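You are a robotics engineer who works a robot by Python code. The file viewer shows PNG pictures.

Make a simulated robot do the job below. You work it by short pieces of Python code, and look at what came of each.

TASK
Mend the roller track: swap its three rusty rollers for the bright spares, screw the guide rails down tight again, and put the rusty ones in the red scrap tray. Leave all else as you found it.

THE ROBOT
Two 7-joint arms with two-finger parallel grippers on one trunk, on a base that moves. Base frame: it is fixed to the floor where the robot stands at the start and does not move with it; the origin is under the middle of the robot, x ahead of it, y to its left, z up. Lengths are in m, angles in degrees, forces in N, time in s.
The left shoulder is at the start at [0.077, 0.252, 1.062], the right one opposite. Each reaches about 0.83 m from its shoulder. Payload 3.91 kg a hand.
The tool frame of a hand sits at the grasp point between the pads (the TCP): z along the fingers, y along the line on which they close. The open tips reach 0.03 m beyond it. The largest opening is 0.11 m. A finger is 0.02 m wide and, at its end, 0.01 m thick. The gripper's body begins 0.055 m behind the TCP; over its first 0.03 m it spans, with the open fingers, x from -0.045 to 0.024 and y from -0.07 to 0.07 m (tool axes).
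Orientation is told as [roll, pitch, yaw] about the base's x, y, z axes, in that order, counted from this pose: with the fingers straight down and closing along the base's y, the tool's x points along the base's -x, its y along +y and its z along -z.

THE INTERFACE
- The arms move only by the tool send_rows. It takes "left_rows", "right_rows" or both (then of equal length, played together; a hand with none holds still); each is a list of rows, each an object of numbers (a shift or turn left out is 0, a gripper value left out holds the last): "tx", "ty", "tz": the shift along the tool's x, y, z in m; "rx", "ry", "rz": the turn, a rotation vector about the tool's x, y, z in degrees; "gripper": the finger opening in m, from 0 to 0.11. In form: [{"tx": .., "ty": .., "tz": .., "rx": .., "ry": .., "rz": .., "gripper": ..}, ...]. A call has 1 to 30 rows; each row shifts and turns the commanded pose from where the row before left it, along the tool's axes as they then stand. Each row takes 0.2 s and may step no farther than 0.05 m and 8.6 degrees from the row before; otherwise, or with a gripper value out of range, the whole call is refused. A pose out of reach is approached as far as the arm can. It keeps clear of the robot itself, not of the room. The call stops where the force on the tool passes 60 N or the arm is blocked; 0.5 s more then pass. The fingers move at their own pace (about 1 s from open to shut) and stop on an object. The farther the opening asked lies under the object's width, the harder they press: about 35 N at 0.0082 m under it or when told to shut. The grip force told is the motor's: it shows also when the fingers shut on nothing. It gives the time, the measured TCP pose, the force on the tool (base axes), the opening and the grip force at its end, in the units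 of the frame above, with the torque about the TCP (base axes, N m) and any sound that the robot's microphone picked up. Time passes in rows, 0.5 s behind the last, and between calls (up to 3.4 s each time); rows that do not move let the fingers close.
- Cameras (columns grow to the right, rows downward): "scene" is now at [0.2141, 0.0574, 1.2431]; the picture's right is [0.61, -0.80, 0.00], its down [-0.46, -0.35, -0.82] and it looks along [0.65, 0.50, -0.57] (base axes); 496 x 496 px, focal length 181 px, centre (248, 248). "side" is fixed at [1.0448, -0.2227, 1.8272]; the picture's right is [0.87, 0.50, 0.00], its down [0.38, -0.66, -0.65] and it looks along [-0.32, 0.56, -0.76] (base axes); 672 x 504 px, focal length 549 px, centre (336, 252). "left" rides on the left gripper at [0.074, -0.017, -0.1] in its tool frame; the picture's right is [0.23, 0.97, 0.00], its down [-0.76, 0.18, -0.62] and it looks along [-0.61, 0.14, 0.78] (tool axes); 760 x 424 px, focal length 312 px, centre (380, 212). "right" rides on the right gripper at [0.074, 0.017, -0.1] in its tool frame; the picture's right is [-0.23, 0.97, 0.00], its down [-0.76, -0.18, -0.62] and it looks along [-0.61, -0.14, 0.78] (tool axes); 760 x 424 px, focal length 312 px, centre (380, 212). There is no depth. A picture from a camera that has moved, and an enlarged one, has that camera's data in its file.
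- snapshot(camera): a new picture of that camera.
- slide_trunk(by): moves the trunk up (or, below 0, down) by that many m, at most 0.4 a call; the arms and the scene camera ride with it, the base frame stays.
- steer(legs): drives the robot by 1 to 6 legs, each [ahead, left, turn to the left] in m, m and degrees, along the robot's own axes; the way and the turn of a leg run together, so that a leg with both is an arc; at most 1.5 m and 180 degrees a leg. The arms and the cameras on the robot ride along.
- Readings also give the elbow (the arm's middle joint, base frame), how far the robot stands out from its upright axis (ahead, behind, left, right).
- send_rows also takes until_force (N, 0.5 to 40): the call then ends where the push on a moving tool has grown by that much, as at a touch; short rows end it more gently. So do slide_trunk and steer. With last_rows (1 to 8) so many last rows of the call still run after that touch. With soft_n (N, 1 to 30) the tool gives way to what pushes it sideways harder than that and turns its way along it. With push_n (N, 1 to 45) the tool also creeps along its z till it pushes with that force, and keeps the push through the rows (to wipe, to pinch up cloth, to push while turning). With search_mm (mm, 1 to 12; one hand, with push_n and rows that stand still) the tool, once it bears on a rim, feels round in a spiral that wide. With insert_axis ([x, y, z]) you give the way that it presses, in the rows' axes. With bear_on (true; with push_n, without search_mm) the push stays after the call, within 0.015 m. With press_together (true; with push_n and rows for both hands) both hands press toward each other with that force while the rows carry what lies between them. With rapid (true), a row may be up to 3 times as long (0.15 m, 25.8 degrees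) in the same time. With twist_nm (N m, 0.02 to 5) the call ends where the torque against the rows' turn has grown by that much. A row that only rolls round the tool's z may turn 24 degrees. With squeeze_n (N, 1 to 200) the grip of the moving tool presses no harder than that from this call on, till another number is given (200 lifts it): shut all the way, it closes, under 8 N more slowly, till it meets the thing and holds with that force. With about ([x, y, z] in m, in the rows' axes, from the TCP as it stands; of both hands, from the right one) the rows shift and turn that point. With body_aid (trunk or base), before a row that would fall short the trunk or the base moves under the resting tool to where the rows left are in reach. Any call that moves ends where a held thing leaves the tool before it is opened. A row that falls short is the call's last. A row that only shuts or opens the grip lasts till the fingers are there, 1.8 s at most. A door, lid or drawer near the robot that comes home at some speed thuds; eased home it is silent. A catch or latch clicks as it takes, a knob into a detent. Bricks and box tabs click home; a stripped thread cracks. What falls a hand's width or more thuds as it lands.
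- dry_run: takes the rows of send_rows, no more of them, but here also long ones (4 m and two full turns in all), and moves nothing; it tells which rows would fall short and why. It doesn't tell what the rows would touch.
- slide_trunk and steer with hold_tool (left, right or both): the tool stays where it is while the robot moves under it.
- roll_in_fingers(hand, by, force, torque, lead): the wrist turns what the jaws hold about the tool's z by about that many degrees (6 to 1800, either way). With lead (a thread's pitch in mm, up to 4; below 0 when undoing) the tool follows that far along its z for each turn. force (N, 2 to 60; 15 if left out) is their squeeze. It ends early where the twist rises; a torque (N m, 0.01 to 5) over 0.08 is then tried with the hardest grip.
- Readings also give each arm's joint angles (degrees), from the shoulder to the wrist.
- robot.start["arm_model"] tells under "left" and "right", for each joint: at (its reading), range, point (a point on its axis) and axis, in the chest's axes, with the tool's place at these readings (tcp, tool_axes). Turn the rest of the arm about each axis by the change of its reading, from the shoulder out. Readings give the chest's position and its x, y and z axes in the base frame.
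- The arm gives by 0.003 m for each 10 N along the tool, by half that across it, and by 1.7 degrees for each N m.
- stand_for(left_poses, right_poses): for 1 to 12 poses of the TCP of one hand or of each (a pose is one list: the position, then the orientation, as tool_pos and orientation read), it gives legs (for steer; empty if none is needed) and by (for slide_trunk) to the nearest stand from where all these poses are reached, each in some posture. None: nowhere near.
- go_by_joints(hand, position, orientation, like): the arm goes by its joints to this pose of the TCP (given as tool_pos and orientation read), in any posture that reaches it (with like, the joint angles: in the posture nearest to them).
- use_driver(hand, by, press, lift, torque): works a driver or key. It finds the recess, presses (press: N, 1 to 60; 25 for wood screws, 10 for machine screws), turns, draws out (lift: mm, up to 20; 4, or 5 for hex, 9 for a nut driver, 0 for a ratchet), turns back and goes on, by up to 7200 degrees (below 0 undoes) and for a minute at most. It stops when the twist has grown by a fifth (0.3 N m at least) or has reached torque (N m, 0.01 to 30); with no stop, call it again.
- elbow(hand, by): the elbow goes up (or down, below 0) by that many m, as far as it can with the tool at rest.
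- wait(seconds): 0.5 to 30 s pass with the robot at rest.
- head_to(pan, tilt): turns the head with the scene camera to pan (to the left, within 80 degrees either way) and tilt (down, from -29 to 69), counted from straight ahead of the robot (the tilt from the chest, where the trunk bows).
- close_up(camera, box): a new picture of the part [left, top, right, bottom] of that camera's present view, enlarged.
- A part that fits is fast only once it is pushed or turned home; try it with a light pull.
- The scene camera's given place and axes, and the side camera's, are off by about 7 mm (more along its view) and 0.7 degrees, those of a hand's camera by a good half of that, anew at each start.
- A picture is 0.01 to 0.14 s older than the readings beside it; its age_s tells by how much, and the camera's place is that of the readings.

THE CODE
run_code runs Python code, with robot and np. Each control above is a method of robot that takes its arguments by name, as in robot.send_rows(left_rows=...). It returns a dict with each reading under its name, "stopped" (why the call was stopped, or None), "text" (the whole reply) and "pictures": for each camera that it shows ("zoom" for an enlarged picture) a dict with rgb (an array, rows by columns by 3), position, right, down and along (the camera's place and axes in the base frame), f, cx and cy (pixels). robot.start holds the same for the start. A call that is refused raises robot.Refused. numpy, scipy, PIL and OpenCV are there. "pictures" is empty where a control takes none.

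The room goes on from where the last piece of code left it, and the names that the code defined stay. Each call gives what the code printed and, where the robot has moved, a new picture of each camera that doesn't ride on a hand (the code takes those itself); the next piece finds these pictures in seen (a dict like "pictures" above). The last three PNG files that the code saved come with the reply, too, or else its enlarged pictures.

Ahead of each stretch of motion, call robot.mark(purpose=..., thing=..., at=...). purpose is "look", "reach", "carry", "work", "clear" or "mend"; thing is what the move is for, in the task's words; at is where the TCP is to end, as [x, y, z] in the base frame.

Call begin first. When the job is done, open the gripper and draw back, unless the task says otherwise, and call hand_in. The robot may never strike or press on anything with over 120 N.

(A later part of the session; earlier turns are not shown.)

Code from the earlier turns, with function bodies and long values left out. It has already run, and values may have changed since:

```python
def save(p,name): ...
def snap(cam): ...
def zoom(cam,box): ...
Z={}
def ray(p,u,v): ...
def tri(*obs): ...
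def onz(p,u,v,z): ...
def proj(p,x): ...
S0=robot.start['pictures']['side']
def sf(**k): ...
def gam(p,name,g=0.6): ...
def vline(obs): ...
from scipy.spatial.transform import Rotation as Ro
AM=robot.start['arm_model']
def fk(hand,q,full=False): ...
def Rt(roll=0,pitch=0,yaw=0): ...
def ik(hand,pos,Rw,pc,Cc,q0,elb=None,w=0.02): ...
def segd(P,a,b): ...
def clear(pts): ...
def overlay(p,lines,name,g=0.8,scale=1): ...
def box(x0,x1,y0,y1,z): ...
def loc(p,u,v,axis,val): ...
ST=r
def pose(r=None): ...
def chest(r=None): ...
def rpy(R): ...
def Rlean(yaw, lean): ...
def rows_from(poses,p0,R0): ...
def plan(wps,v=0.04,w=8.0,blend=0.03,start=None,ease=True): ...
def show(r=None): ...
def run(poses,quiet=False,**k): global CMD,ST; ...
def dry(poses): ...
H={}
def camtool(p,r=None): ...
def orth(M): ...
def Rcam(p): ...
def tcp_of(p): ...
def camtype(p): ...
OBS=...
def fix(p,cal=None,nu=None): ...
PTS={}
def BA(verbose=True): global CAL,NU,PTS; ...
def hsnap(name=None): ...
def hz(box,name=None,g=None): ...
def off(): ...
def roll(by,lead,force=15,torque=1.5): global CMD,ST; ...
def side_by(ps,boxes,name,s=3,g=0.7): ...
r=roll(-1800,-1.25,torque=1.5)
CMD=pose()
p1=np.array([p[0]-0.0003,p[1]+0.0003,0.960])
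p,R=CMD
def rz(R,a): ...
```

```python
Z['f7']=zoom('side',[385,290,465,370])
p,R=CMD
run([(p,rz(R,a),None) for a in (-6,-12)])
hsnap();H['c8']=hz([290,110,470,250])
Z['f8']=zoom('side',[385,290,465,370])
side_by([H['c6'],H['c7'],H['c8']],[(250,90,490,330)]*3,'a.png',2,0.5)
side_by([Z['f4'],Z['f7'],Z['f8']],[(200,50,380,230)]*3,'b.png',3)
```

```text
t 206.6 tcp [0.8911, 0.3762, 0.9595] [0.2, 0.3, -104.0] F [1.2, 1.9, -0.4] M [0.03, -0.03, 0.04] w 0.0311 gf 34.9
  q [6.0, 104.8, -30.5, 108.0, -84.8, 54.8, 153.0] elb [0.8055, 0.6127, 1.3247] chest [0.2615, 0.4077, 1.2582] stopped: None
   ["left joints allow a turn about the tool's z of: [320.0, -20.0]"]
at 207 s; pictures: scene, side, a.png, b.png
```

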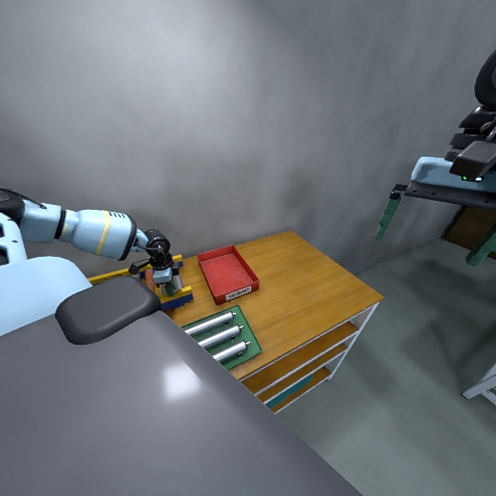

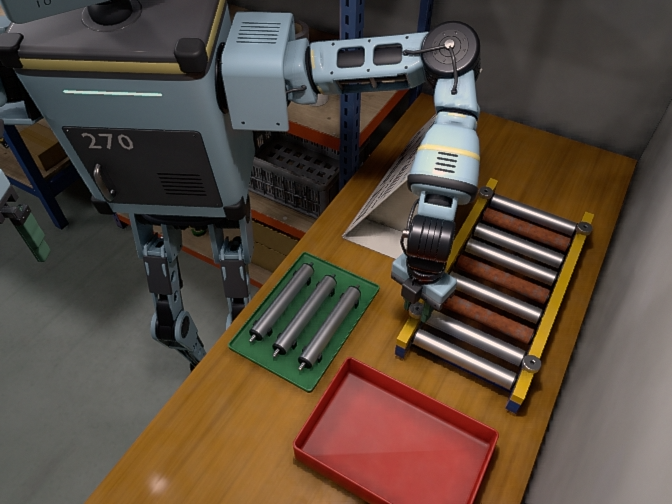

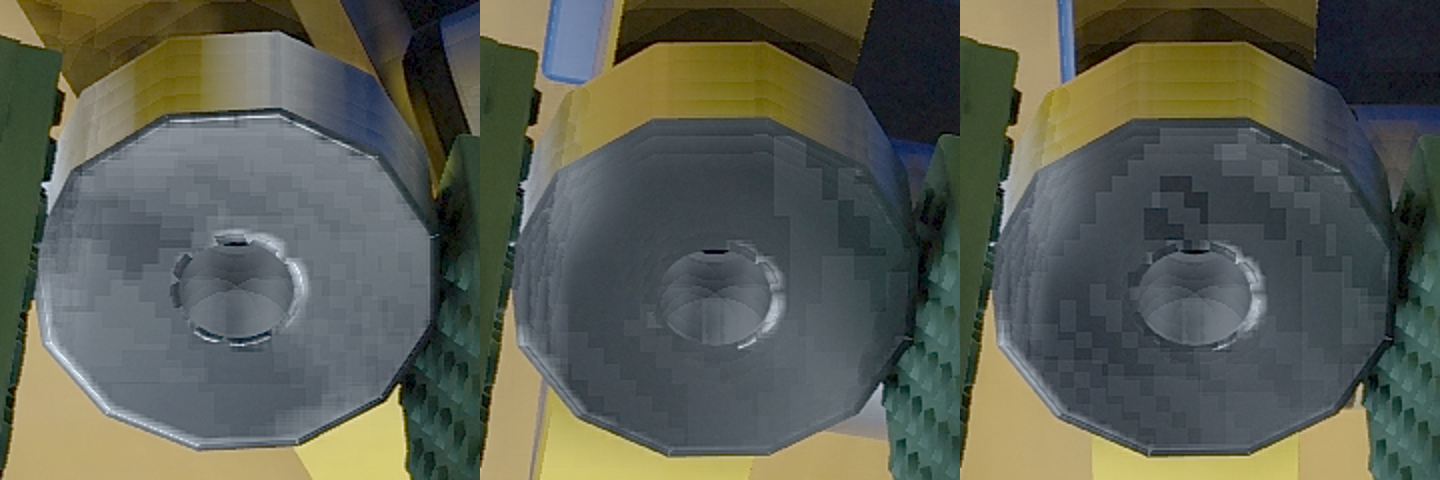

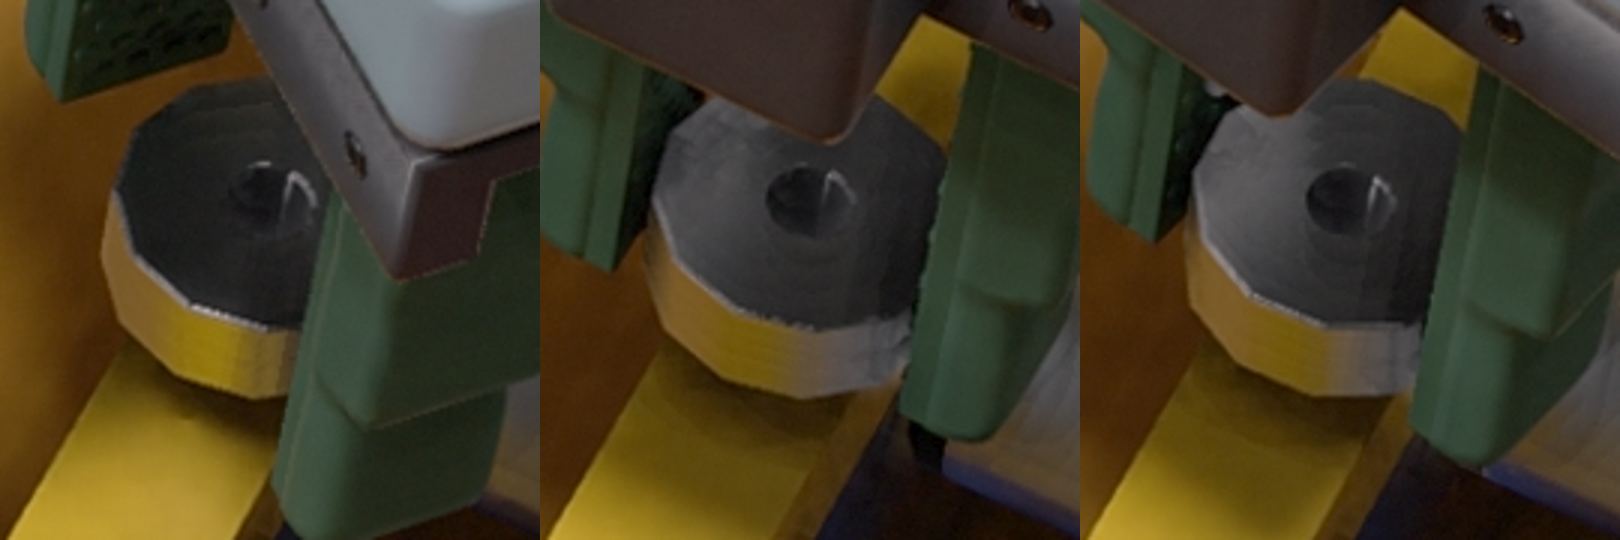

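```python
side_by([H['c1'],H['c2'],H['c3'],H['c5'],H['c7']],[(331,200,411,280),(327,195,407,275),(331,191,411,271),(331,178,411,258),(328,198,408,278)],'a.png',4,0.45)
Z['f9']=zoom('scene',[160,275,190,305]);gam(Z['f9'],'b.png',0.6)
H['c9']=hz([330,125,430,195],'c.png',0.5)
```

```text
at 207 s; pictures: a.png, b.png, c.png
```

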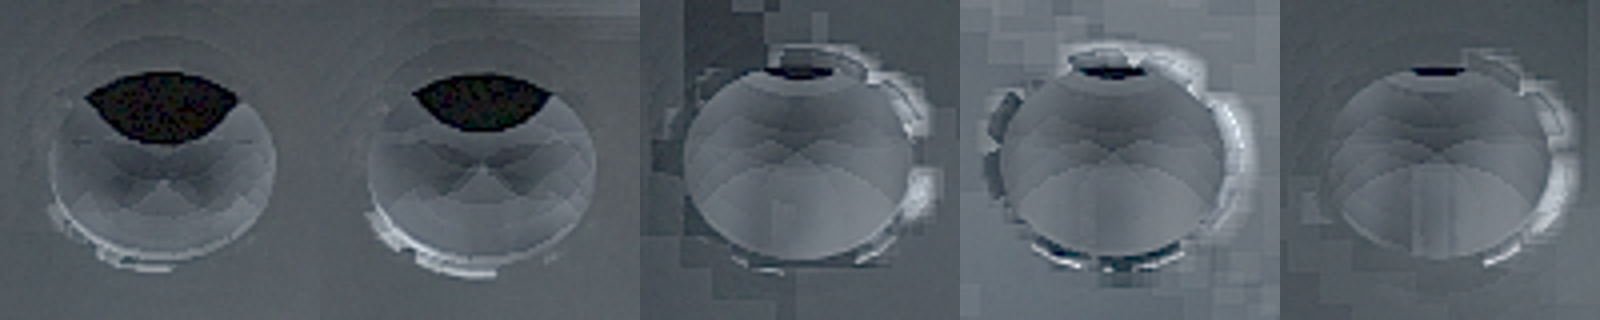

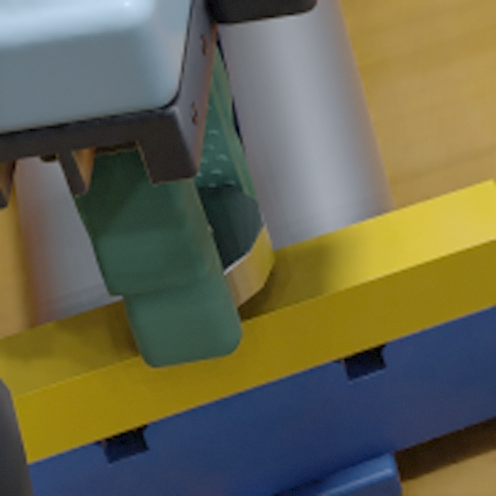

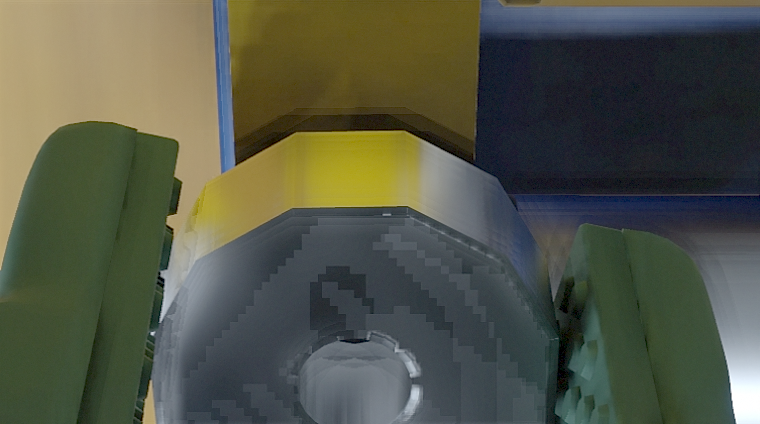

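```python
p,R=CMD
run([(p+[0,0,0.001],R,None),(p+[0,0,0.002],rz(R,4),None),(p+[0,0,0.002],rz(R,9),None),(p+[0,0,0.002],rz(R,14),None),(p+[0,0,0.002],rz(R,14),None),(p+[0,0,0.002],rz(R,14),None),(p+[0,0,0.002],rz(R,14),None)])
print(ST.get('left_mean force'))
hsnap();H['c10']=hz([290,110,470,250],'b.png',0.6)
```

```text
t 208.0 tcp [0.8898, 0.3748, 0.9608] [0.1, 0.5, -90.2] F [0.2, 0.7, -0.4] M [0.03, 0.0, 0.0] w 0.0311 gf 34.5
  q [5.5, 105.1, -30.0, 108.1, -84.4, 54.9, 166.9] elb [0.8024, 0.6118, 1.3254] chest [0.2616, 0.4074, 1.2583] stopped: None
   ["left joints allow a turn about the tool's z of: [340.0, -70.0]"]
[0.48, 1.28, -1.26]
at 208 s; pictures: scene, side, b.png
```

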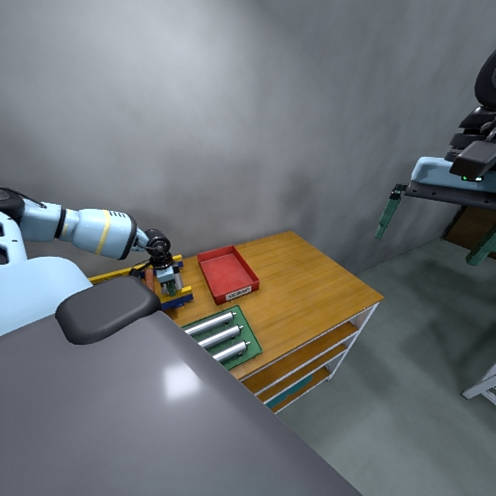

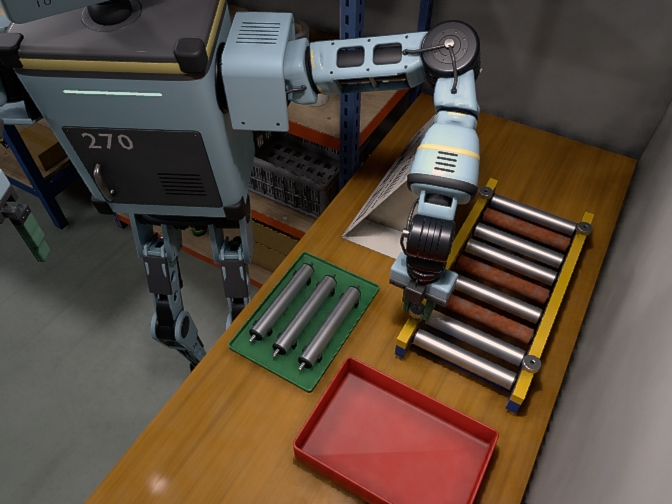

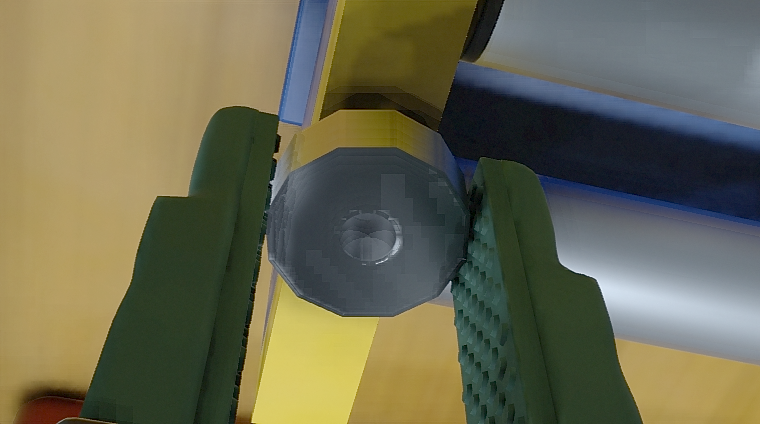

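```python
robot.mark(purpose='carry',thing='near right thumb nut: to the bench beside the spares',at=[0.80,0.30,0.89])
p,R=CMD
NUT={'NR':dict(off=(p.copy(),R.copy()))}
run([(p+[0,0,0.004*k],R,None) for k in range(1,6)],until_force=10)
hsnap('a.png');off();H['c11']=hz([290,80,470,220],'b.png',0.6)
Z['f10']=zoom('scene',[150,260,200,310]);gam(Z['f10'],'c.png',0.7)
```

```text
t 209.4 tcp [0.8904, 0.3751, 0.9825] [0.3, 0.3, -90.2] F [0.6, 0.1, -0.4] M [0.05, -0.01, -0.05] w 0.0311 gf 34.9
  q [7.6, 108.1, -31.0, 109.2, -81.4, 55.3, 165.8] elb [0.7989, 0.6133, 1.3424] chest [0.2614, 0.4073, 1.2582] stopped: None
   ["left joints allow a turn about the tool's z of: [340.0, -60.0]"]
off mm [-0.6 -0.6  1. ] [-0.9 -1.2  1.5] rot [ 0.65 -0.11  0.08]
at 209 s; pictures: scene, side, a.png, b.png, c.png
```

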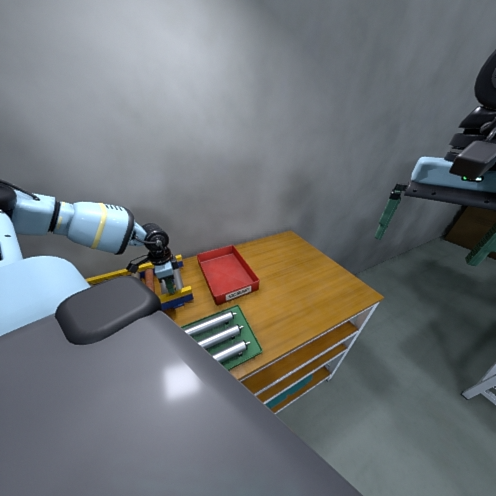

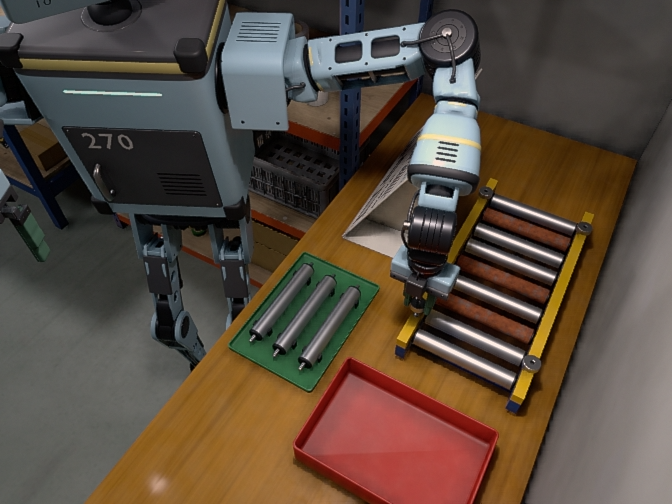

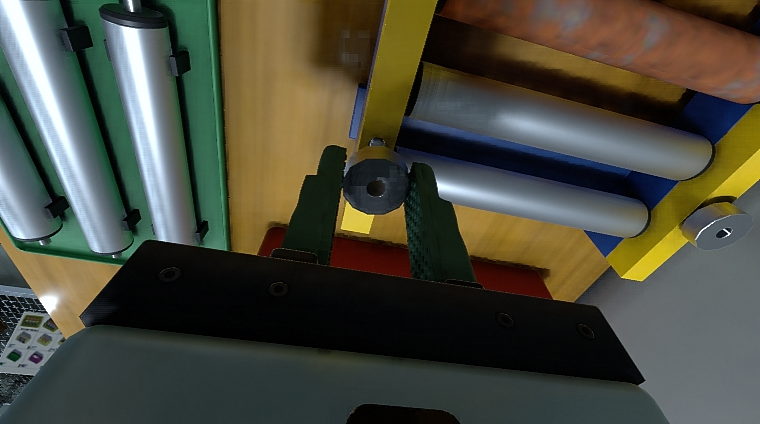

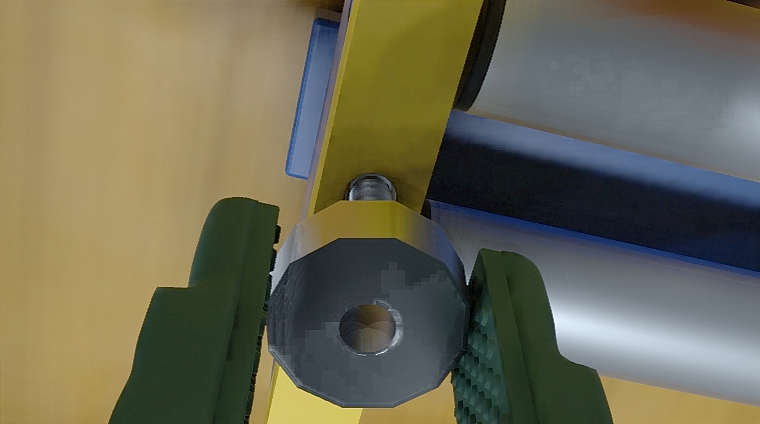

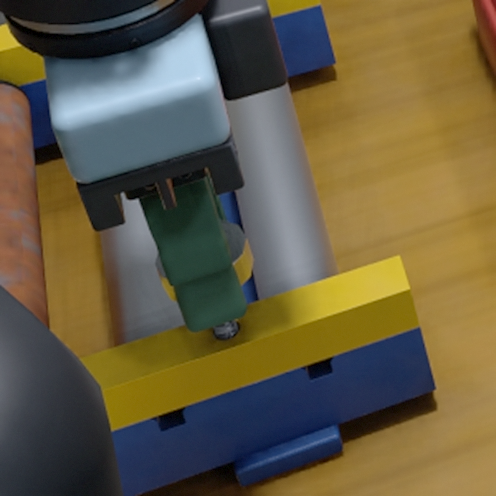

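```python
H['c12']=hz([600,150,760,290],'a.png',0.7)
H['c13']=hz([0,0,240,260],'b.png',0.7)
def simq(q,poses,hand='left',W=None,sub=4):
    pw,Cw=chest();q=np.array(q,float);lo=np.array(AM[hand]['range'])[:,0]+2;hi=np.array(AM[hand]['range'])[:,1]-2
    W=np.ones(7) if W is None else W;out=[]
    for p,R,_ in poses:
        pl=Cw.T@(p-pw);Rl=Cw.T@R
        for it in range(sub+3):
            t,Rr,pts,axs=fk(hand,q,True)
            J=np.vstack([np.cross(axs,t-pts).T,0.3*axs.T])
            e=np.concatenate([pl-t,0.3*Ro.from_matrix(Rl@Rr.T).as_rotvec()])/max(1,sub-it)
            w=W.copy()
            for k in range(3):
                dq=np.degrees(w*(J.T@np.linalg.solve((J*w)@J.T+1e-5*np.eye(6),e)))
                bad=((q+dq<lo)&(dq<0))|((q+dq>hi)&(dq>0))
                if not bad.any():break
                w[bad]=1e-4
            q=np.clip(q+dq,lo,hi)
        t,Rr,pts,axs=fk(hand,q,True)
        out.append((q.copy(),(Cw@pts.T).T+pw,np.linalg.norm(pl-t)))
    return out
q0=[-2.3,127.8,35.6,110.7,-48,93.8,-142.1]
s0=(np.array([0.7086,0.2439,1.315]),Rt(yaw=-64.4))
o=simq(q0,plan([([0.80,0.31,1.24],Rt(yaw=15),0.06),([0.882,0.37,1.12],Rt(yaw=90))],start=s0));print(o[-1][0],o[-1][1][3])
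q1=[21.3,120.1,-28.5,111.5,-65.8,68.5,-19.6]
o=simq(q1,plan([([0.887,0.382,1.0],None)],start=(np.array([0.882,0.37,1.12]),Rt(yaw=90))));print(o[-1][0],o[-1][1][3])
q2=[14.1,110.5,-36.3,110.8,-78.8,55.9,-15.9]
o=simq(q2,plan([([0.89,0.375,0.955],None)],start=(np.array([0.887,0.382,1.0]),Rt(yaw=90))));print(o[-1][0],o[-1][1][3])
print(robot.start['text'][:10], [m for m in dir(robot) if not m.startswith('_')])
```

```text
[ 20.3371 121.1077 -28.3446 111.7499 -64.9942  67.2644 -20.037 ] [0.7576 0.6313 1.417 ]
[ 13.7427 110.5609 -35.6382 111.13   -78.997   55.8675 -15.3987] [0.7901 0.6223 1.3576]
[  9.3635 102.8602 -32.7383 107.7771 -86.1658  56.258  -12.8882] [0.8035 0.6183 1.3139]
clock: 0.0 ['Refused', 'start']
at 209 s; pictures: a.png, b.png
```

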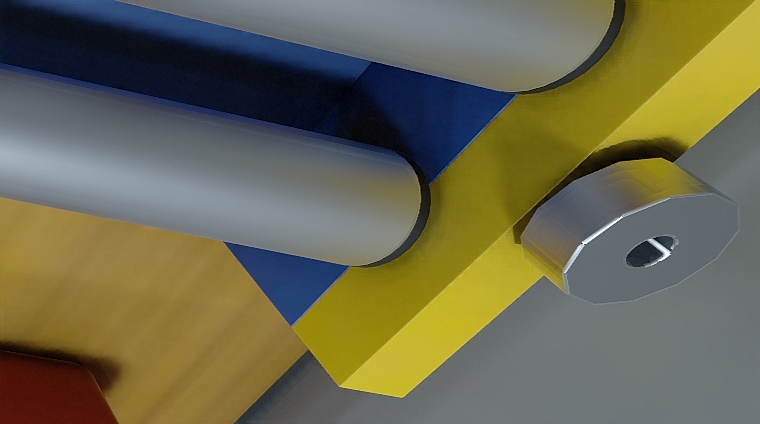

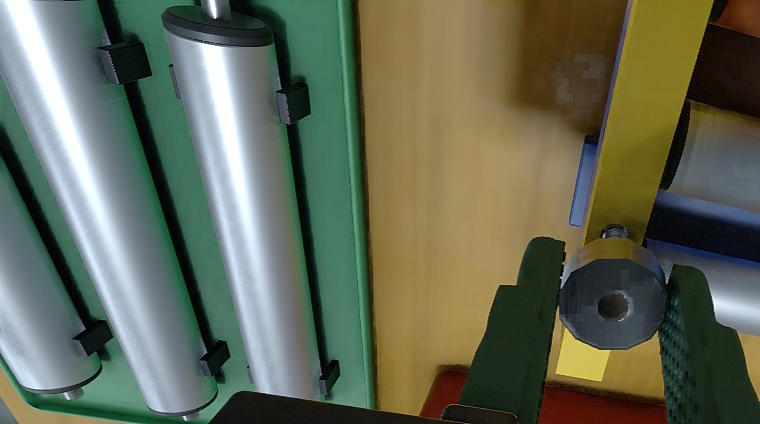

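```python
def avg(p):
    if not p.get('avgd'):
        t,R=tcp_of(p);p['cmd']=((p['cmd'][0]+t)/2,R);p['avgd']=True
    return p
for k in H:
    if k[0]=='c': avg(H[k])
OBS['NR']+= [(H['c1'],371,240)]
OBS['FR']+= [(H['c12'],652,251)]
OBS['rF_ti']+=[(H['c12'],340,386)];OBS['rF_to']+=[(H['c12'],403,397)];OBS['rF_bi']+=[(H['c12'],291,325)]
OBS['rN_to']+=[(H['c13'],556,375)];OBS['rN_ti']+=[(H['c13'],602,381)]
OBS['sp3y']+=[(H['c4'],384,89)];OBS['sp2y']+=[(H['c4'],15,77)]
OBS['NRup']=[(H['c3'],371,231),(H['c5'],371,218),(H['c7'],369,238),(Z['f7'],290,116.5),(Z['f5'],212,290)]
BA()
```

```text
cost 20.097092506420793 228
left [ 1.8705 -1.137  -6.1401] [ 0.4604 -0.0606  0.4409]
scene [ 8.5079  4.5758 -9.4607] [ 0.2267 -0.0511  0.1285]
side [-0.6457  1.3223 -4.7594] [-0.272   0.3158  0.5358]
g [ 0.0237 -0.0637  0.0459  0.0252 -0.0001  0.0006  0.0001]
nu a [-0.561  -0.4849  0.1568] [-0.0301  0.0504  0.0013]
nu b [0.3118 0.7137 0.0733] [ 0.0063 -0.0265  0.0123]
nu k1 [ 0.2974 -0.22   -0.1835] [-0.0012 -0.0016  0.    ]
nu k3 [ 0.3057  0.2584 -0.0414] [ 0.0055  0.0091 -0.0143]
nu k4 [-0.316   0.3291 -0.0883] [0.0022 0.0022 0.0002]
nu k6 [ 0.0005 -0.1832  0.1192] [-0.001 -0.    -0.   ]
nu k9 [-0.4027 -0.2813 -0.0211] [-0.003   0.0074 -0.0323]
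NR [0.8903 0.3749 0.9393]
FR [1.1185 0.3717 0.9398]
FL [1.1244 0.7567 0.94  ]
sp3y [0.74   0.4192 0.8694]
sp2y [0.6802 0.4196 0.8691]
sp1y [0.6206 0.4246 0.8692]
sp3n [0.736  0.1838 0.8693]
sp2n [0.6765 0.1844 0.8693]
sp1n [0.6166 0.1892 0.8693]
cardc [0.8275 0.5414 0.8517]
rN_to [0.8797 0.3079 0.9224]
rN_ti [0.8994 0.3077 0.9217]
rN_bo [0.8798 0.3081 0.8993]
bN_bo [0.8797 0.3084 0.8609]
rF_ti [1.1079 0.3043 0.9222]
rF_to [1.1277 0.304  0.9223]
rF_bi [1.1077 0.3045 0.9   ]
rFL_ti [1.116  0.8225 0.9234]
NRup [0.8908 0.376  0.944 ]
at 209 s; pictures: none, as the robot has not moved
```

```python
def T2(*obs): return tri(*[(fix(p),u,v) for p,u,v in obs])
print('card top right',T2((Z['w3'],319,274),(Z['card'],404,92),(Z['card2'],426,124)))
print('card top left',T2((Z['w3'],472,41),(Z['card'],78,45),(Z['card2'],81,31)))
print('card bottom right',T2((Z['w3'],168,409),(Z['card'],300,462),(Z['card2'],319,469)))
print('scrap',T2((S0,351,359),(Z['c1'],357,257)),T2((S0,499,432),(Z['c3'],335,139)),T2((S0,293,445),(Z['c3'],432,262)))
print('green',T2((S0,380,286),(Z['c3'],116,203),(H['a3'],88,262)),T2((S0,312,391),(Z['c3'],302,273),(Z['d2'],341,56)),T2((S0,229,346),(Z['c3'],225,369),(Z['d2'],484,336)))
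print('wall',vline([(fix(Z['w1']),590,300),(fix(Z['w1']),668,162),(fix(Z['w2']),160,10),(fix(Z['w2']),198,340)]))
print('bench back',onz(fix(Z['s2']),635,5,0.852),onz(fix(Z['s2']),468,500,0.852),onz(fix(H['c12']),235,423,0.852),onz(fix(Z['d1']),413,128,0.852))
print('axle d',58*np.linalg.norm(PTS['sp3y']-fix(H['c4'])['position'])/H['c4']['f'], 'depth',(PTS['sp3y']-fix(H['c4'])['position'])@fix(H['c4'])['along']*58/H['c4']['f'])
for n,(u,v) in dict(a=(346,361),b=(385,344),c=(349,380),d=(386,368),e=(103,439),f=(145,426),g=(107,463),h=(148,450)).items():
    o,d=ray(fix(Z['f9']),u,v);print(n,o+d*(0.8802-o[0])/d[0])
```

```text
card top right (array([0.7866, 0.5393, 1.115 ]), [0.0004, 0.0006, 0.0009])
card top left (array([0.7788, 0.9595, 1.1159]), [0.0007, 0.0008, 0.0007])
card bottom right (array([0.6368, 0.5404, 0.8518]), [0.0008, 0.0015, 0.0012])
scrap (array([0.8197, 0.2356, 0.9058]), [0.0009, 0.0009]) (array([1.1092, 0.2334, 0.9065]), [0.0001, 0.0001]) (array([0.8117, 0.04  , 0.9087]), [0.0013, 0.0013])
green (array([0.781 , 0.4448, 0.8621]), [0.0009, 0.0025, 0.0019]) (array([0.7753, 0.1595, 0.8608]), [0.0015, 0.0002, 0.0017]) (array([0.577 , 0.165 , 0.8567]), [0.0009, 0.001, 0.0016])
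wall [1.2056 1.1898]
bench back [1.1892 0.5354 0.852 ] [1.1867 0.3402 0.852 ] [1.1827 0.2135 0.852 ] [1.1821 0.2239 0.852 ]
axle d 0.01342575622495519 depth 0.009428304174987199
a [0.8802 0.3534 0.899 ]
b [0.8802 0.3439 0.9001]
c [0.8802 0.354  0.8924]
d [0.8802 0.3453 0.8921]
e [0.8802 0.4082 0.9014]
f [0.8802 0.399  0.9008]
g [0.8802 0.4093 0.8934]
h [0.8802 0.4003 0.8929]
at 209 s; pictures: none, as the robot has not moved
```

```python
cardpts=np.array([[0.637+s*0.150-0.008*t,0.539+0.42*t,0.852+s*0.263] for s in np.linspace(0,1,16) for t in np.linspace(0,1,43)])
fins=np.array([[0.815-0.045*s,y,0.852+0.235*s] for s in np.linspace(0,1,16) for y in (0.622,0.876)])
cardpts=np.vstack([cardpts,fins])
postpts=np.array([[0.525,0.765,z] for z in np.linspace(0.8,1.9,56)])
def boxd(P,t,R,lo,hi):
    L=(P-t)@R;return np.min(np.linalg.norm(np.maximum(np.maximum(lo-L,L-hi),0),axis=1))
BODY=[(np.array([-0.024,-0.058,-0.105]),np.array([0.024,0.058,-0.055])),(np.array([-0.047,-0.02,-0.1]),np.array([0,0.02,-0.055])),(np.array([0.03,-0.04,-0.135]),np.array([0.1,0.005,-0.085])),(np.array([-0.01,-0.04,-0.055]),np.array([0.01,0.04,0.03]))]
def corners(lo,hi): return np.array([[a,b,c] for a in (lo[0],hi[0]) for b in (lo[1],hi[1]) for c in (lo[2],hi[2])])
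def clr(pts,t,R):
    sh,el,wr=pts[1],pts[3],pts[5];u=(el-wr)/np.linalg.norm(el-wr)
    def arm(P): return min(segd(P,sh,el)-0.06,segd(P,el,wr)-0.058,segd(P,wr+0.09*u,wr+0.19*u)-0.078,segd(P,wr,t-0.11*R[:,2])-0.052)
    hand=min(boxd(cardpts,t,R,*b) for b in BODY)
    wall=1.195-max(max((t+corners(*b)@R.T)[:,0].max() for b in BODY),wr[0]+0.058)
    return np.array([arm(cardpts),hand,arm(postpts),wall])
def check(poses,q=None,show_=True):
    o=simq(q if q is not None else ST['left_joint angles'],poses)
    C=np.array([clr(pts,p,R) for (qq,pts,e),(p,R,_) in zip(o,poses)])
    Q=np.array([x[0] for x in o])
    if show_: print('n',len(poses),'clear arm/hand-card,post,wall',C.min(0).round(3),'at',C.argmin(0),'err',round(max(x[2] for x in o),4),'q',o[-1][0].round(0),'elb',o[-1][1][3].round(3),'J7',Q[:,6].min().round(),Q[:,6].max().round())
    return o[-1][0]
p,R=CMD
for tgt,yaw in [((0.82,0.28),180),((0.82,0.33),180),((0.82,0.38),180),((0.83,0.44),180),((0.93,0.272),180),((1.05,0.272),180),((0.75,0.10),150),((0.62,0.10),120)]:
    pl=plan([([tgt[0],tgt[1],0.975],Rt(yaw=yaw)),([tgt[0],tgt[1],0.885],None)])
    print(tgt,end=' ');check(pl)
```

```text
(0.82, 0.28) n 16 clear arm/hand-card,post,wall [-0.056  0.093  0.179  0.247] at [15  0  7  0] err 0.0 q [  17.   66.  -23.  107. -117.   85.   89.] elb [0.788 0.584 1.115] J7 89.0 163.0
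(0.82, 0.33) n 16 clear arm/hand-card,post,wall [-0.035  0.092  0.177  0.247] at [15  0 15  0] err 0.0 q [   2.   78.  -18.  112. -111.   73.   91.] elb [0.798 0.62  1.177] J7 91.0 163.0
(0.82, 0.38) n 16 clear arm/hand-card,post,wall [-0.003  0.09   0.177  0.247] at [15  0  9  0] err 0.0 q [   4.   96.  -36.  117. -104.   52.   94.] elb [0.808 0.619 1.27 ] J7 91.0 162.0
(0.83, 0.44) n 16 clear arm/hand-card,post,wall [-0.014  0.061  0.168  0.247] at [15 12 11  0] err 0.0 q [  12.  105.  -54.  118. -101.   39.   89.] elb [0.799 0.627 1.318] J7 82.0 162.0
(0.93, 0.272) n 16 clear arm/hand-card,post,wall [-0.057  0.096  0.179  0.165] at [15  0  5 13] err 0.0 q [  29.   62.  -25.   83. -115.   86.   69.] elb [0.795 0.547 1.111] J7 69.0 162.0
(1.05, 0.272) n 16 clear arm/hand-card,post,wall [-0.019  0.099  0.179  0.045] at [ 9  0  0 13] err 0.0 q [  56.   52.  -32.   38. -122.   83.   40.] elb [0.801 0.447 1.126] J7 40.0 161.0
(0.75, 0.1) n 19 clear arm/hand-card,post,wall [-0.047  0.095  0.179  0.249] at [8 0 3 0] err 0.0001 q [  50.   40.  -47.   87. -125.   94.   66.] elb [0.76  0.408 1.069] J7 66.0 163.0
(0.62, 0.1) n 23 clear arm/hand-card,post,wall [-0.055  0.092  0.178  0.251] at [9 0 4 0] err 0.0004 q [  50.   34.  -57.  101. -127.   98.   57.] elb [0.736 0.385 1.051] J7 57.0 164.0
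at 209 s; pictures: none, as the robot has not moved
```

```python
def selfm(q,dz):
    pw,Cw=chest();q=np.array(q,float);t0,R0,pts,_=fk('left',q,True);z0=(Cw@pts[3])[2]
    lo=np.array(AM['left']['range'])[:,0]+2;hi=np.array(AM['left']['range'])[:,1]-2
    for it in range(400):
        t,Rr,pts,axs=fk('left',q,True)
        J=np.vstack([np.cross(axs,t-pts).T,0.3*axs.T]);n=np.linalg.svd(J)[2][-1]
        g=(Cw@np.cross(axs[:3],pts[3]-pts[:3]).T)[2]@n[:3]
        rem=dz-((Cw@pts[3])[2]-z0)
        if abs(rem)<0.001 or abs(g)<0.005:break
        e=np.concatenate([t0-t,0.3*Ro.from_matrix(R0@Rr.T).as_rotvec()])
        qn=q+np.degrees(np.linalg.pinv(J)@e+n*np.sign(g*rem)*min(0.02,abs(rem/g)))
        if (qn<lo).any() or (qn>hi).any():break
        q=qn
    return q,Cw@fk('left',q,True)[2][3]+pw
for dz in (0.04,0.06,0.08,0.1):
    qs,el=selfm(ST['left_joint angles'],dz);print(dz,qs.round(),el)
    for tgt,yaw in [((0.82,0.28),180),((0.82,0.38),180),((0.93,0.272),180),((1.05,0.272),180),((0.75,0.10),150),((0.62,0.30),90)]:
        pl=plan([([tgt[0],tgt[1],0.975],Rt(yaw=yaw)),([tgt[0],tgt[1],0.885],None)])
        print('  ',tgt,end=' ');check(pl,qs)
```

```text
0.04 [ -5. 117. -27. 109. -72.  45. 163.] [0.7956 0.5768 1.3836]
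   (0.82, 0.28) n 16 clear arm/hand-card,post,wall [0.096 0.093 0.19  0.247] at [0 0 0 0] err 0.0 q [-52. 121.  13. 107. -88.  37. 100.] elb [0.824 0.47  1.318] J7 96.0 160.0
   (0.82, 0.38) n 16 clear arm/hand-card,post,wall [0.006 0.09  0.183 0.247] at [15  0 15  0] err 0.0 q [ -10.   99.  -24.  117. -103.   48.   95.] elb [0.812 0.606 1.284] J7 91.0 159.0
   (0.93, 0.272) n 16 clear arm/hand-card,post,wall [0.097 0.096 0.19  0.165] at [ 0  0  0 13] err 0.0 q [-61. 119.  21.  83. -67.  43.  70.] elb [0.828 0.467 1.291] J7 70.0 159.0
   (1.05, 0.272) n 16 clear arm/hand-card,post,wall [0.098 0.099 0.19  0.045] at [ 0  0  0 13] err 0.0361 q [-64. 133.   1.  56. -17.  43.  31.] elb [0.814 0.401 1.295] J7 31.0 158.0
   (0.75, 0.1) n 19 clear arm/hand-card,post,wall [0.098 0.095 0.191 0.249] at [0 0 0 0] err 0.0233 q [-64. 145.  30.  90. -70.  40.  74.] elb [0.777 0.327 1.316] J7 74.0 160.0
   (0.62, 0.3) n 27 clear arm/hand-card,post,wall [0.09 0.09 0.19 0.25] at [5 0 2 0] err 0.0114 q [ -63.  134.   23.  136. -126.   45.   72.] elb [0.809 0.387 1.303] J7 59.0 160.0
0.06 [-10. 122. -27. 109. -66.  39. 159.] [0.792  0.5528 1.4027]
   (0.82, 0.28) n 16 clear arm/hand-card,post,wall [0.104 0.093 0.197 0.247] at [0 0 0 0] err 0.0 q [-51. 124.   9. 107. -85.  34. 100.] elb [0.821 0.458 1.327] J7 95.0 157.0
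   (0.82, 0.38) n 16 clear arm/hand-card,post,wall [0.017 0.09  0.189 0.247] at [15  0 15  0] err 0.0 q [ -19.  103.  -19.  117. -101.   44.   97.] elb [0.815 0.589 1.302] J7 91.0 156.0
   (0.93, 0.272) n 16 clear arm/hand-card,post,wall [0.105 0.096 0.196 0.165] at [ 0  0  0 13] err 0.0 q [-60. 120.  19.  83. -65.  42.  69.] elb [0.827 0.463 1.294] J7 69.0 156.0
   (1.05, 0.272) n 16 clear arm/hand-card,post,wall [0.106 0.099 0.196 0.045] at [ 0  0  1 13] err 0.036 q [-64. 132.   2.  56. -19.  43.  32.] elb [0.815 0.404 1.295] J7 31.0 155.0
   (0.75, 0.1) n 19 clear arm/hand-card,post,wall [0.107 0.095 0.197 0.249] at [0 0 0 0] err 0.0233 q [-64. 145.  30.  90. -70.  40.  74.] elb [0.777 0.327 1.316] J7 73.0 157.0
   (0.62, 0.3) n 27 clear arm/hand-card,post,wall [0.099 0.09  0.196 0.25 ] at [4 0 2 0] err 0.0116 q [ -63.  134.   22.  136. -126.   45.   72.] elb [0.808 0.386 1.304] J7 61.0 157.0
0.08 [-16. 129. -28. 109. -55.  32. 153.] [0.7854 0.5182 1.4231]
   (0.82, 0.28) n 16 clear arm/hand-card,post,wall [0.114 0.093 0.204 0.247] at [0 0 0 0] err 0.0 q [-50. 128.   5. 107. -81.  30.  99.] elb [0.815 0.438 1.34 ] J7 94.0 150.0
   (0.82, 0.38) n 16 clear arm/hand-card,post,wall [0.038 0.09  0.196 0.247] at [15  0 11  0] err 0.0 q [-28. 112. -16. 117. -98.  33. 100.] elb [0.818 0.548 1.334] J7 90.0 150.0
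   (0.93, 0.272) n 16 clear arm/hand-card,post,wall [0.115 0.096 0.203 0.165] at [ 0  0  3 13] err 0.0 q [-59. 122.  16.  83. -62.  40.  68.] elb [0.826 0.456 1.3  ] J7 68.0 150.0
   (1.05, 0.272) n 16 clear arm/hand-card,post,wall [0.115 0.099 0.202 0.045] at [ 0  0  3 13] err 0.0587 q [-64. 135.  -3.  56. -11.  43.  27.] elb [0.811 0.392 1.298] J7 27.0 149.0
   (0.75, 0.1) n 19 clear arm/hand-card,post,wall [0.116 0.095 0.204 0.249] at [0 0 0 0] err 0.0233 q [-64. 145.  30.  90. -70.  40.  74.] elb [0.777 0.327 1.316] J7 72.0 151.0
   (0.62, 0.3) n 27 clear arm/hand-card,post,wall [0.11  0.09  0.203 0.25 ] at [3 0 0 0] err 0.0119 q [ -61.  139.   18.  136. -128.   41.   77.] elb [0.797 0.366 1.319] J7 65.0 150.0
0.1 [-25. 139. -31. 109. -29.  23. 133.] [0.7712 0.4599 1.4427]
   (0.82, 0.28) n 16 clear arm/hand-card,post,wall [0.128 0.093 0.208 0.247] at [0 0 0 0] err 0.0 q [-50. 140.  -5. 107. -64.  18.  90.] elb [0.792 0.385 1.364] J7 85.0 130.0
   (0.82, 0.38) n 16 clear arm/hand-card,post,wall [0.082 0.09  0.207 0.247] at [14  0 11  0] err 0.0 q [-44. 139. -23. 117. -76.   3.  95.] elb [0.793 0.408 1.381] J7 82.0 130.0
   (0.93, 0.272) n 16 clear arm/hand-card,post,wall [0.128 0.096 0.208 0.165] at [ 0  0  8 13] err 0.0 q [-57. 127.   8.  83. -52.  36.  63.] elb [0.82  0.435 1.313] J7 63.0 130.0
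   (1.05, 0.272) n 16 clear arm/hand-card,post,wall [0.129 0.099 0.208 0.045] at [ 0  0  5 13] err 0.0376 q [-64. 136.  -5.  56.  -7.  42.  25.] elb [0.809 0.387 1.299] J7 25.0 130.0
   (0.75, 0.1) n 19 clear arm/hand-card,post,wall [0.13  0.095 0.208 0.249] at [0 0 0 0] err 0.0233 q [-64. 145.  30.  90. -70.  40.  74.] elb [0.777 0.327 1.316] J7 72.0 131.0
   (0.62, 0.3) n 27 clear arm/hand-card,post,wall [0.126 0.09  0.208 0.25 ] at [2 0 0 0] err 0.0119 q [ -61.  139.   18.  136. -128.   41.   77.] elb [0.797 0.365 1.319] J7 66.0 130.0
at 209 s; pictures: none, as the robot has not moved
```

```python
LO=np.array(AM['left']['range'])[:,0];HI=np.array(AM['left']['range'])[:,1]
def scan(p,R,seed=np.array([-40,125,0,100,-70,35,60.])):
    pw,Cw=chest();q,e,pts=ik('left',p,R,pw,Cw,seed)
    if e>1e-3: return 'no ik %.3f'%e
    res=[]
    for sgn in (1,-1):
        qq=q.copy();t0,R0=fk('left',qq);nprev=None
        for it in range(150):
            t,Rr,pts,axs=fk('left',qq,True)
            J=np.vstack([np.cross(axs,t-pts).T,0.3*axs.T]);n=np.linalg.svd(J)[2][-1]
            if nprev is None: n=n*sgn*np.sign(n[np.abs(n).argmax()])
            elif n@nprev<0:n=-n
            nprev=n;W=(Cw@pts.T).T+pw
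            res.append((qq.copy(),W[3],clr(W,np.array(p),R)[0],np.minimum(qq-LO,HI-qq)[:6].min()))
            e=np.concatenate([t0-t,0.3*Ro.from_matrix(R0@Rr.T).as_rotvec()])
            qq=qq+np.degrees(np.linalg.pinv(J)@e+0.05*n)
            if (qq[:6]<LO[:6]).any() or (qq[:6]>HI[:6]).any():break
    ok=[x for x in res if x[2]>0.035]
    if not ok: return 'none clear; best %.3f'%max(x[2] for x in res)
    b=max(ok,key=lambda x:x[3])
    return 'n%d q%s elb%s clr %.3f margin %.0f'%(len(ok),b[0].round(),b[1].round(2),b[2],b[3])
for n,p,R in [('sp1',[0.619,0.307,0.888],Rt(yaw=90)),('sp3',[0.738,0.30,0.888],Rt(yaw=90)),('scrap.19',[0.95,0.19,0.89],Rt(yaw=180)),('scrap.14',[0.95,0.14,0.89],Rt(yaw=180)),('scrap.09',[0.95,0.09,0.89],Rt(yaw=180)),
 ('railA',[0.798,0.26,0.886],Rt(yaw=90)),('railT',[0.85,0.14,0.94],Rt(yaw=90)),('gap',[0.99,0.272,0.888],Rt(yaw=180)),('nutA',[0.84,0.28,0.885],Rt(yaw=180)),('nutB',[0.84,0.38,0.885],Rt(yaw=180)),('nutC',[0.84,0.43,0.885],Rt(yaw=180)),
 ('r3',[1.005,0.457,0.915],Rt(yaw=180)),('r5',[1.005,0.567,0.915],Rt(yaw=180)),('r8',[1.008,0.732,0.915],Rt(yaw=180)),('NL',[0.896,0.76,0.955],Rt(yaw=180)),('railN',[0.893,0.567,0.933],Rt(yaw=90)),('railF',[1.121,0.564,0.933],Rt(yaw=90)),('FRv',[1.1185,0.372,0.955],Rt(yaw=90)),('FR',[1.108,0.372,0.951],Rlean(170,30)),('FL',[1.114,0.753,0.951],Rlean(200,30))]:
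    print(n,scan(p,R))
```

```text
sp1 n14 q[ -59.  141.   15.  138. -131.   39.   81.] elb[0.79 0.36 1.33] clr 0.161 margin 6
sp3 n31 q[ -49.  130.    5.  123. -107.   30.   40.] elb[0.81 0.43 1.35] clr 0.121 margin 17
scrap.19 no ik 0.006
scrap.14 no ik 0.029
scrap.09 no ik 0.056
railA n31 q[-51. 133.   7. 108. -82.  28.  15.] elb[0.81 0.41 1.34] clr 0.146 margin 14
railT n20 q[-58. 139.  23.  83. -57.  45.  -8.] elb[0.79 0.36 1.33] clr 0.190 margin 8
gap n29 q[-64. 135.  -1.  66. -19.  39.  36.] elb[0.81 0.39 1.3 ] clr 0.159 margin 2
nutA n44 q[-50. 131.   2. 103. -71.  27.  90.] elb[0.81 0.43 1.35] clr 0.134 margin 16
nutB n83 q[-26. 109. -16. 113. -94.  36.  93.] elb[0.82 0.56 1.32] clr 0.036 margin 31
nutC n85 q[-34. 127. -30. 115. -82.  10.  88.] elb[0.81 0.49 1.38] clr 0.035 margin 20
r3 n121 q[ 68.  94. -90.  79. -82.  61.  48.] elb[0.8  0.64 1.25] clr 0.045 margin 53
r5 n91 q[ 54. 103. -89.  78. -68.  51.  32.] elb[0.78 0.67 1.29] clr 0.054 margin 44
r8 n72 q[ 12. 104. -90.  61.  -5.  43. -22.] elb[0.79 0.64 1.31] clr 0.069 margin 43
NL n72 q[-22. 119. -90.  92.  52.  39. -70.] elb[0.8  0.57 1.37] clr 0.050 margin 28
railN n66 q[ 12. 120. -72. 109. -56.  23. -53.] elb[0.77 0.63 1.4 ] clr 0.035 margin 27
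railF n9 q[  81.   75. -127.   19.  -38.   70.  -90.] elb[0.82 0.55 1.21] clr 0.035 margin 17
FRv no ik 0.019
FR n105 q[-41. 110.   0.  74. -93.  28.  64.] elb[0.82 0.54 1.31] clr 0.094 margin 25
FL n35 q[ -34.  107.  -65.   58. -133.  -21.  145.] elb[0.82 0.59 1.3 ] clr 0.081 margin 31
at 209 s; pictures: none, as the robot has not moved
```

```python
_chest=chest
def chest_at(by):
    s=-by/0.1855;tilt=8.4+s*23.8;x=-0.0104+s*0.0695
    Rb=Ro.from_euler('z',-64.3,degrees=True).as_matrix()
    return np.array([0.2614,0.4073,1.2582+by])+Rb@np.array([x+0.0104,0,0]),Rb@Ro.from_euler('y',tilt,degrees=True).as_matrix()
TG=[('sp1',[0.619,0.307,0.888],Rt(yaw=90)),('scrap.19',[0.95,0.19,0.89],Rt(yaw=180)),('scrap.14',[0.95,0.14,0.89],Rt(yaw=180)),('scrap.09',[0.95,0.09,0.89],Rt(yaw=180)),
 ('railA',[0.798,0.26,0.886],Rt(yaw=90)),('railT',[0.85,0.14,0.94],Rt(yaw=90)),('gap',[1.02,0.272,0.888],Rt(yaw=180)),('nutC',[0.84,0.41,0.885],Rt(yaw=180)),('nutD',[0.74,0.11,0.885],Rt(yaw=150)),
 ('r8',[1.008,0.732,0.915],Rt(yaw=180)),('NL',[0.896,0.76,0.955],Rt(yaw=180)),('railN',[0.893,0.567,0.933],Rt(yaw=90)),('railF',[1.121,0.564,0.935],Rt(yaw=90)),('FRv',[1.1185,0.372,0.955],Rt(yaw=90)),('FL',[1.114,0.753,0.951],Rlean(200,30))]
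for by_ in (-0.06,-0.10):
    chest=lambda r=None:chest_at(by_)
    print(by_,chest()[0]+chest()[1]@np.array([0.02,0.252,0]))
    for n,p,R in TG: print('  ',n,scan(p,R))
chest=_chest
```

```text
-0.06 [0.5066 0.479  1.1927]
   sp1 no ik 0.022
   scrap.19 n41 q[-48. 128.  21.  76. -56.  51.  66.] elb[0.83 0.41 1.26] clr 0.117 margin 18
   scrap.14 n30 q[-55. 135.  25.  66. -49.  53.  63.] elb[0.81 0.36 1.25] clr 0.135 margin 11
   scrap.09 n15 q[-62. 143.  28.  52. -43.  58.  60.] elb[0.8  0.31 1.22] clr 0.154 margin 4
   railA n38 q[-39. 106.  28. 118. -96.  60.  14.] elb[0.84 0.52 1.23] clr 0.051 margin 26
   railT n37 q[-46. 126.  37.  92. -73.  61.   1.] elb[0.82 0.41 1.27] clr 0.119 margin 20
   gap n52 q[-45. 125.   6.  68. -41.  49.  45.] elb[0.83 0.43 1.26] clr 0.105 margin 21
   nutC n66 q[ -5. 128. -39. 123. -77.  21.  81.] elb[0.79 0.52 1.36] clr 0.036 margin 19
   nutD n21 q[-55. 135.  42. 101. -82.  54.  83.] elb[0.81 0.35 1.25] clr 0.141 margin 11
   r8 n67 q[  9. 113. -90.  66.   9.  47. -32.] elb[0.8  0.61 1.29] clr 0.064 margin 34
   NL n54 q[-42. 123. -91.  94.  73.  63. -82.] elb[0.83 0.49 1.28] clr 0.037 margin 24
   railN none clear; best 0.035
   railF none clear; best 0.010
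   FRv n68 q[-48. 121.   1.  39. -25.  67. -72.] elb[0.84 0.45 1.24] clr 0.082 margin 18
   FL n45 q[ -13.  114.  -81.   63. -130.  -25.  142.] elb[0.82 0.57 1.28] clr 0.074 margin 33
-0.1 [0.5128 0.466  1.151 ]
   sp1 no ik 0.048
   scrap.19 n41 q[-37. 119.  29.  82. -68.  61.  72.] elb[0.84 0.44 1.22] clr 0.070 margin 28
   scrap.14 n42 q[-46. 126.  36.  73. -64.  62.  71.] elb[0.83 0.39 1.21] clr 0.094 margin 20
   scrap.09 n32 q[-53. 134.  42.  61. -61.  65.  68.] elb[0.82 0.35 1.2 ] clr 0.121 margin 13
   railA n28 q[-11. 108.   9. 123. -90.  61.  14.] elb[0.83 0.53 1.23] clr 0.041 margin 21
   railT n45 q[-39. 120.  46.  97. -77.  71.   3.] elb[0.84 0.43 1.22] clr 0.076 margin 27
   gap n42 q[-32. 112.  21.  74. -65.  62.  56.] elb[0.84 0.49 1.21] clr 0.041 margin 34
   nutC n37 q[  7. 135. -46. 127. -64.  20.  68.] elb[0.77 0.51 1.36] clr 0.036 margin 12
   nutD n31 q[-48. 129.  49. 107. -84.  63.  85.] elb[0.83 0.37 1.21] clr 0.109 margin 18
   r8 n53 q[ -7. 117. -90.  68.  35.  55. -48.] elb[0.82 0.55 1.26] clr 0.058 margin 30
   NL n30 q[ -21.  125. -102.   93.   63.   61.  -80.] elb[0.82 0.49 1.28] clr 0.035 margin 22
   railN none clear; best 0.028
   railF n47 q[ -6. 109. -40.  44. -23.  66. -91.] elb[0.83 0.55 1.22] clr 0.036 margin 38
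   FRv n67 q[-30. 112.  16.  46. -53.  75. -62.] elb[0.84 0.49 1.21] clr 0.039 margin 35
   FL n71 q[ 10. 117. -90.  65.  31.  25. -28.] elb[0.8  0.58 1.27] clr 0.064 margin 30
at 209 s; pictures: none, as the robot has not moved
```

```python
def sim_trunk(q,by0,by1,p,R):
    global chest
    for b in np.linspace(by0,by1,7)[1:]:
        chest=lambda r=None:chest_at(b)
        q,pts,e=simq(q,[(p,R,None)])[0]
    chest=_chest
    return q,pts[3],clr(pts,p,R)
p,R=CMD
for dz in (0,0.08,0.1):
    qs,el=selfm(ST['left_joint angles'],dz)
    print(dz,sim_trunk(qs,0,-0.06,p,R))
```

```text
0 (array([ 22.8476, 120.5599, -37.7985, 114.3617, -69.4786,  52.7816, 159.3128]), array([0.7756, 0.6023, 1.3477]), array([0.079 , 0.0895, 0.1923, 0.2461]))
0.08 (array([  5.9239, 134.2229, -36.6444, 114.3599, -49.5956,  36.9823, 146.2404]), array([0.7598, 0.5315, 1.4041]), array([0.1051, 0.0895, 0.2163, 0.2461]))
0.1 (array([ -3.4096, 143.3271, -38.819 , 114.3589, -27.6815,  29.2112, 128.591 ]), array([0.7459, 0.4749, 1.4258]), array([0.1188, 0.0895, 0.2263, 0.2461]))
at 209 s; pictures: none, as the robot has not moved
```

```python
robot.mark(purpose='carry',thing='near right thumb nut: to the bench beside the track',at=[0.84,0.33,0.885])
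ST=robot.slide_trunk(by=-0.06,hold_tool='left');show();print(ST['chest axes'],ST['stands out'],ST['right_tool_pos'])
ST=robot.elbow(hand='left',by=0.06);show()
hsnap();off()
print(chest_at(-0.06))
```

```text
t 211.1 tcp [0.8901, 0.3749, 0.9828] [0.4, -0.1, -90.2] F [-0.9, -0.9, -0.6] M [0.02, -0.01, 0.02] w 0.0311 gf 35.3
  q [27.7, 124.0, -41.8, 117.2, -68.1, 48.7, 158.1] elb [0.7748, 0.589, 1.365] chest [0.2786, 0.3713, 1.2011] stopped: None
[[0.405, -0.8451, -0.3489], [0.9018, 0.4322, -0.0001], [0.1509, -0.3146, 0.9371]] [0.512, 0.28, 0.622, 0.364] [0.4375, -0.0378, 1.2497]
t 212.5 tcp [0.8902, 0.3752, 0.9822] [0.4, -0.1, -90.2] F [0.6, 0.9, -0.2] M [-0.01, -0.01, 0.01] w 0.0311 gf 34.7
  q [8.7, 139.3, -40.9, 117.3, -41.6, 31.3, 138.9] elb [0.7556, 0.4966, 1.4194] chest [0.2785, 0.371, 1.1985] stopped: None
off mm [-0.8 -0.5  0.7] [-2.1 -0.3  0.2] rot [ 0.13 -0.15 -0.03]
(array([0.2711, 0.387 , 1.1982]), array([[ 0.4167,  0.9011,  0.1202],
       [-0.8657,  0.4337, -0.2499],
       [-0.2773,  0.    ,  0.9608]]))
at 212 s; pictures: scene, side
```

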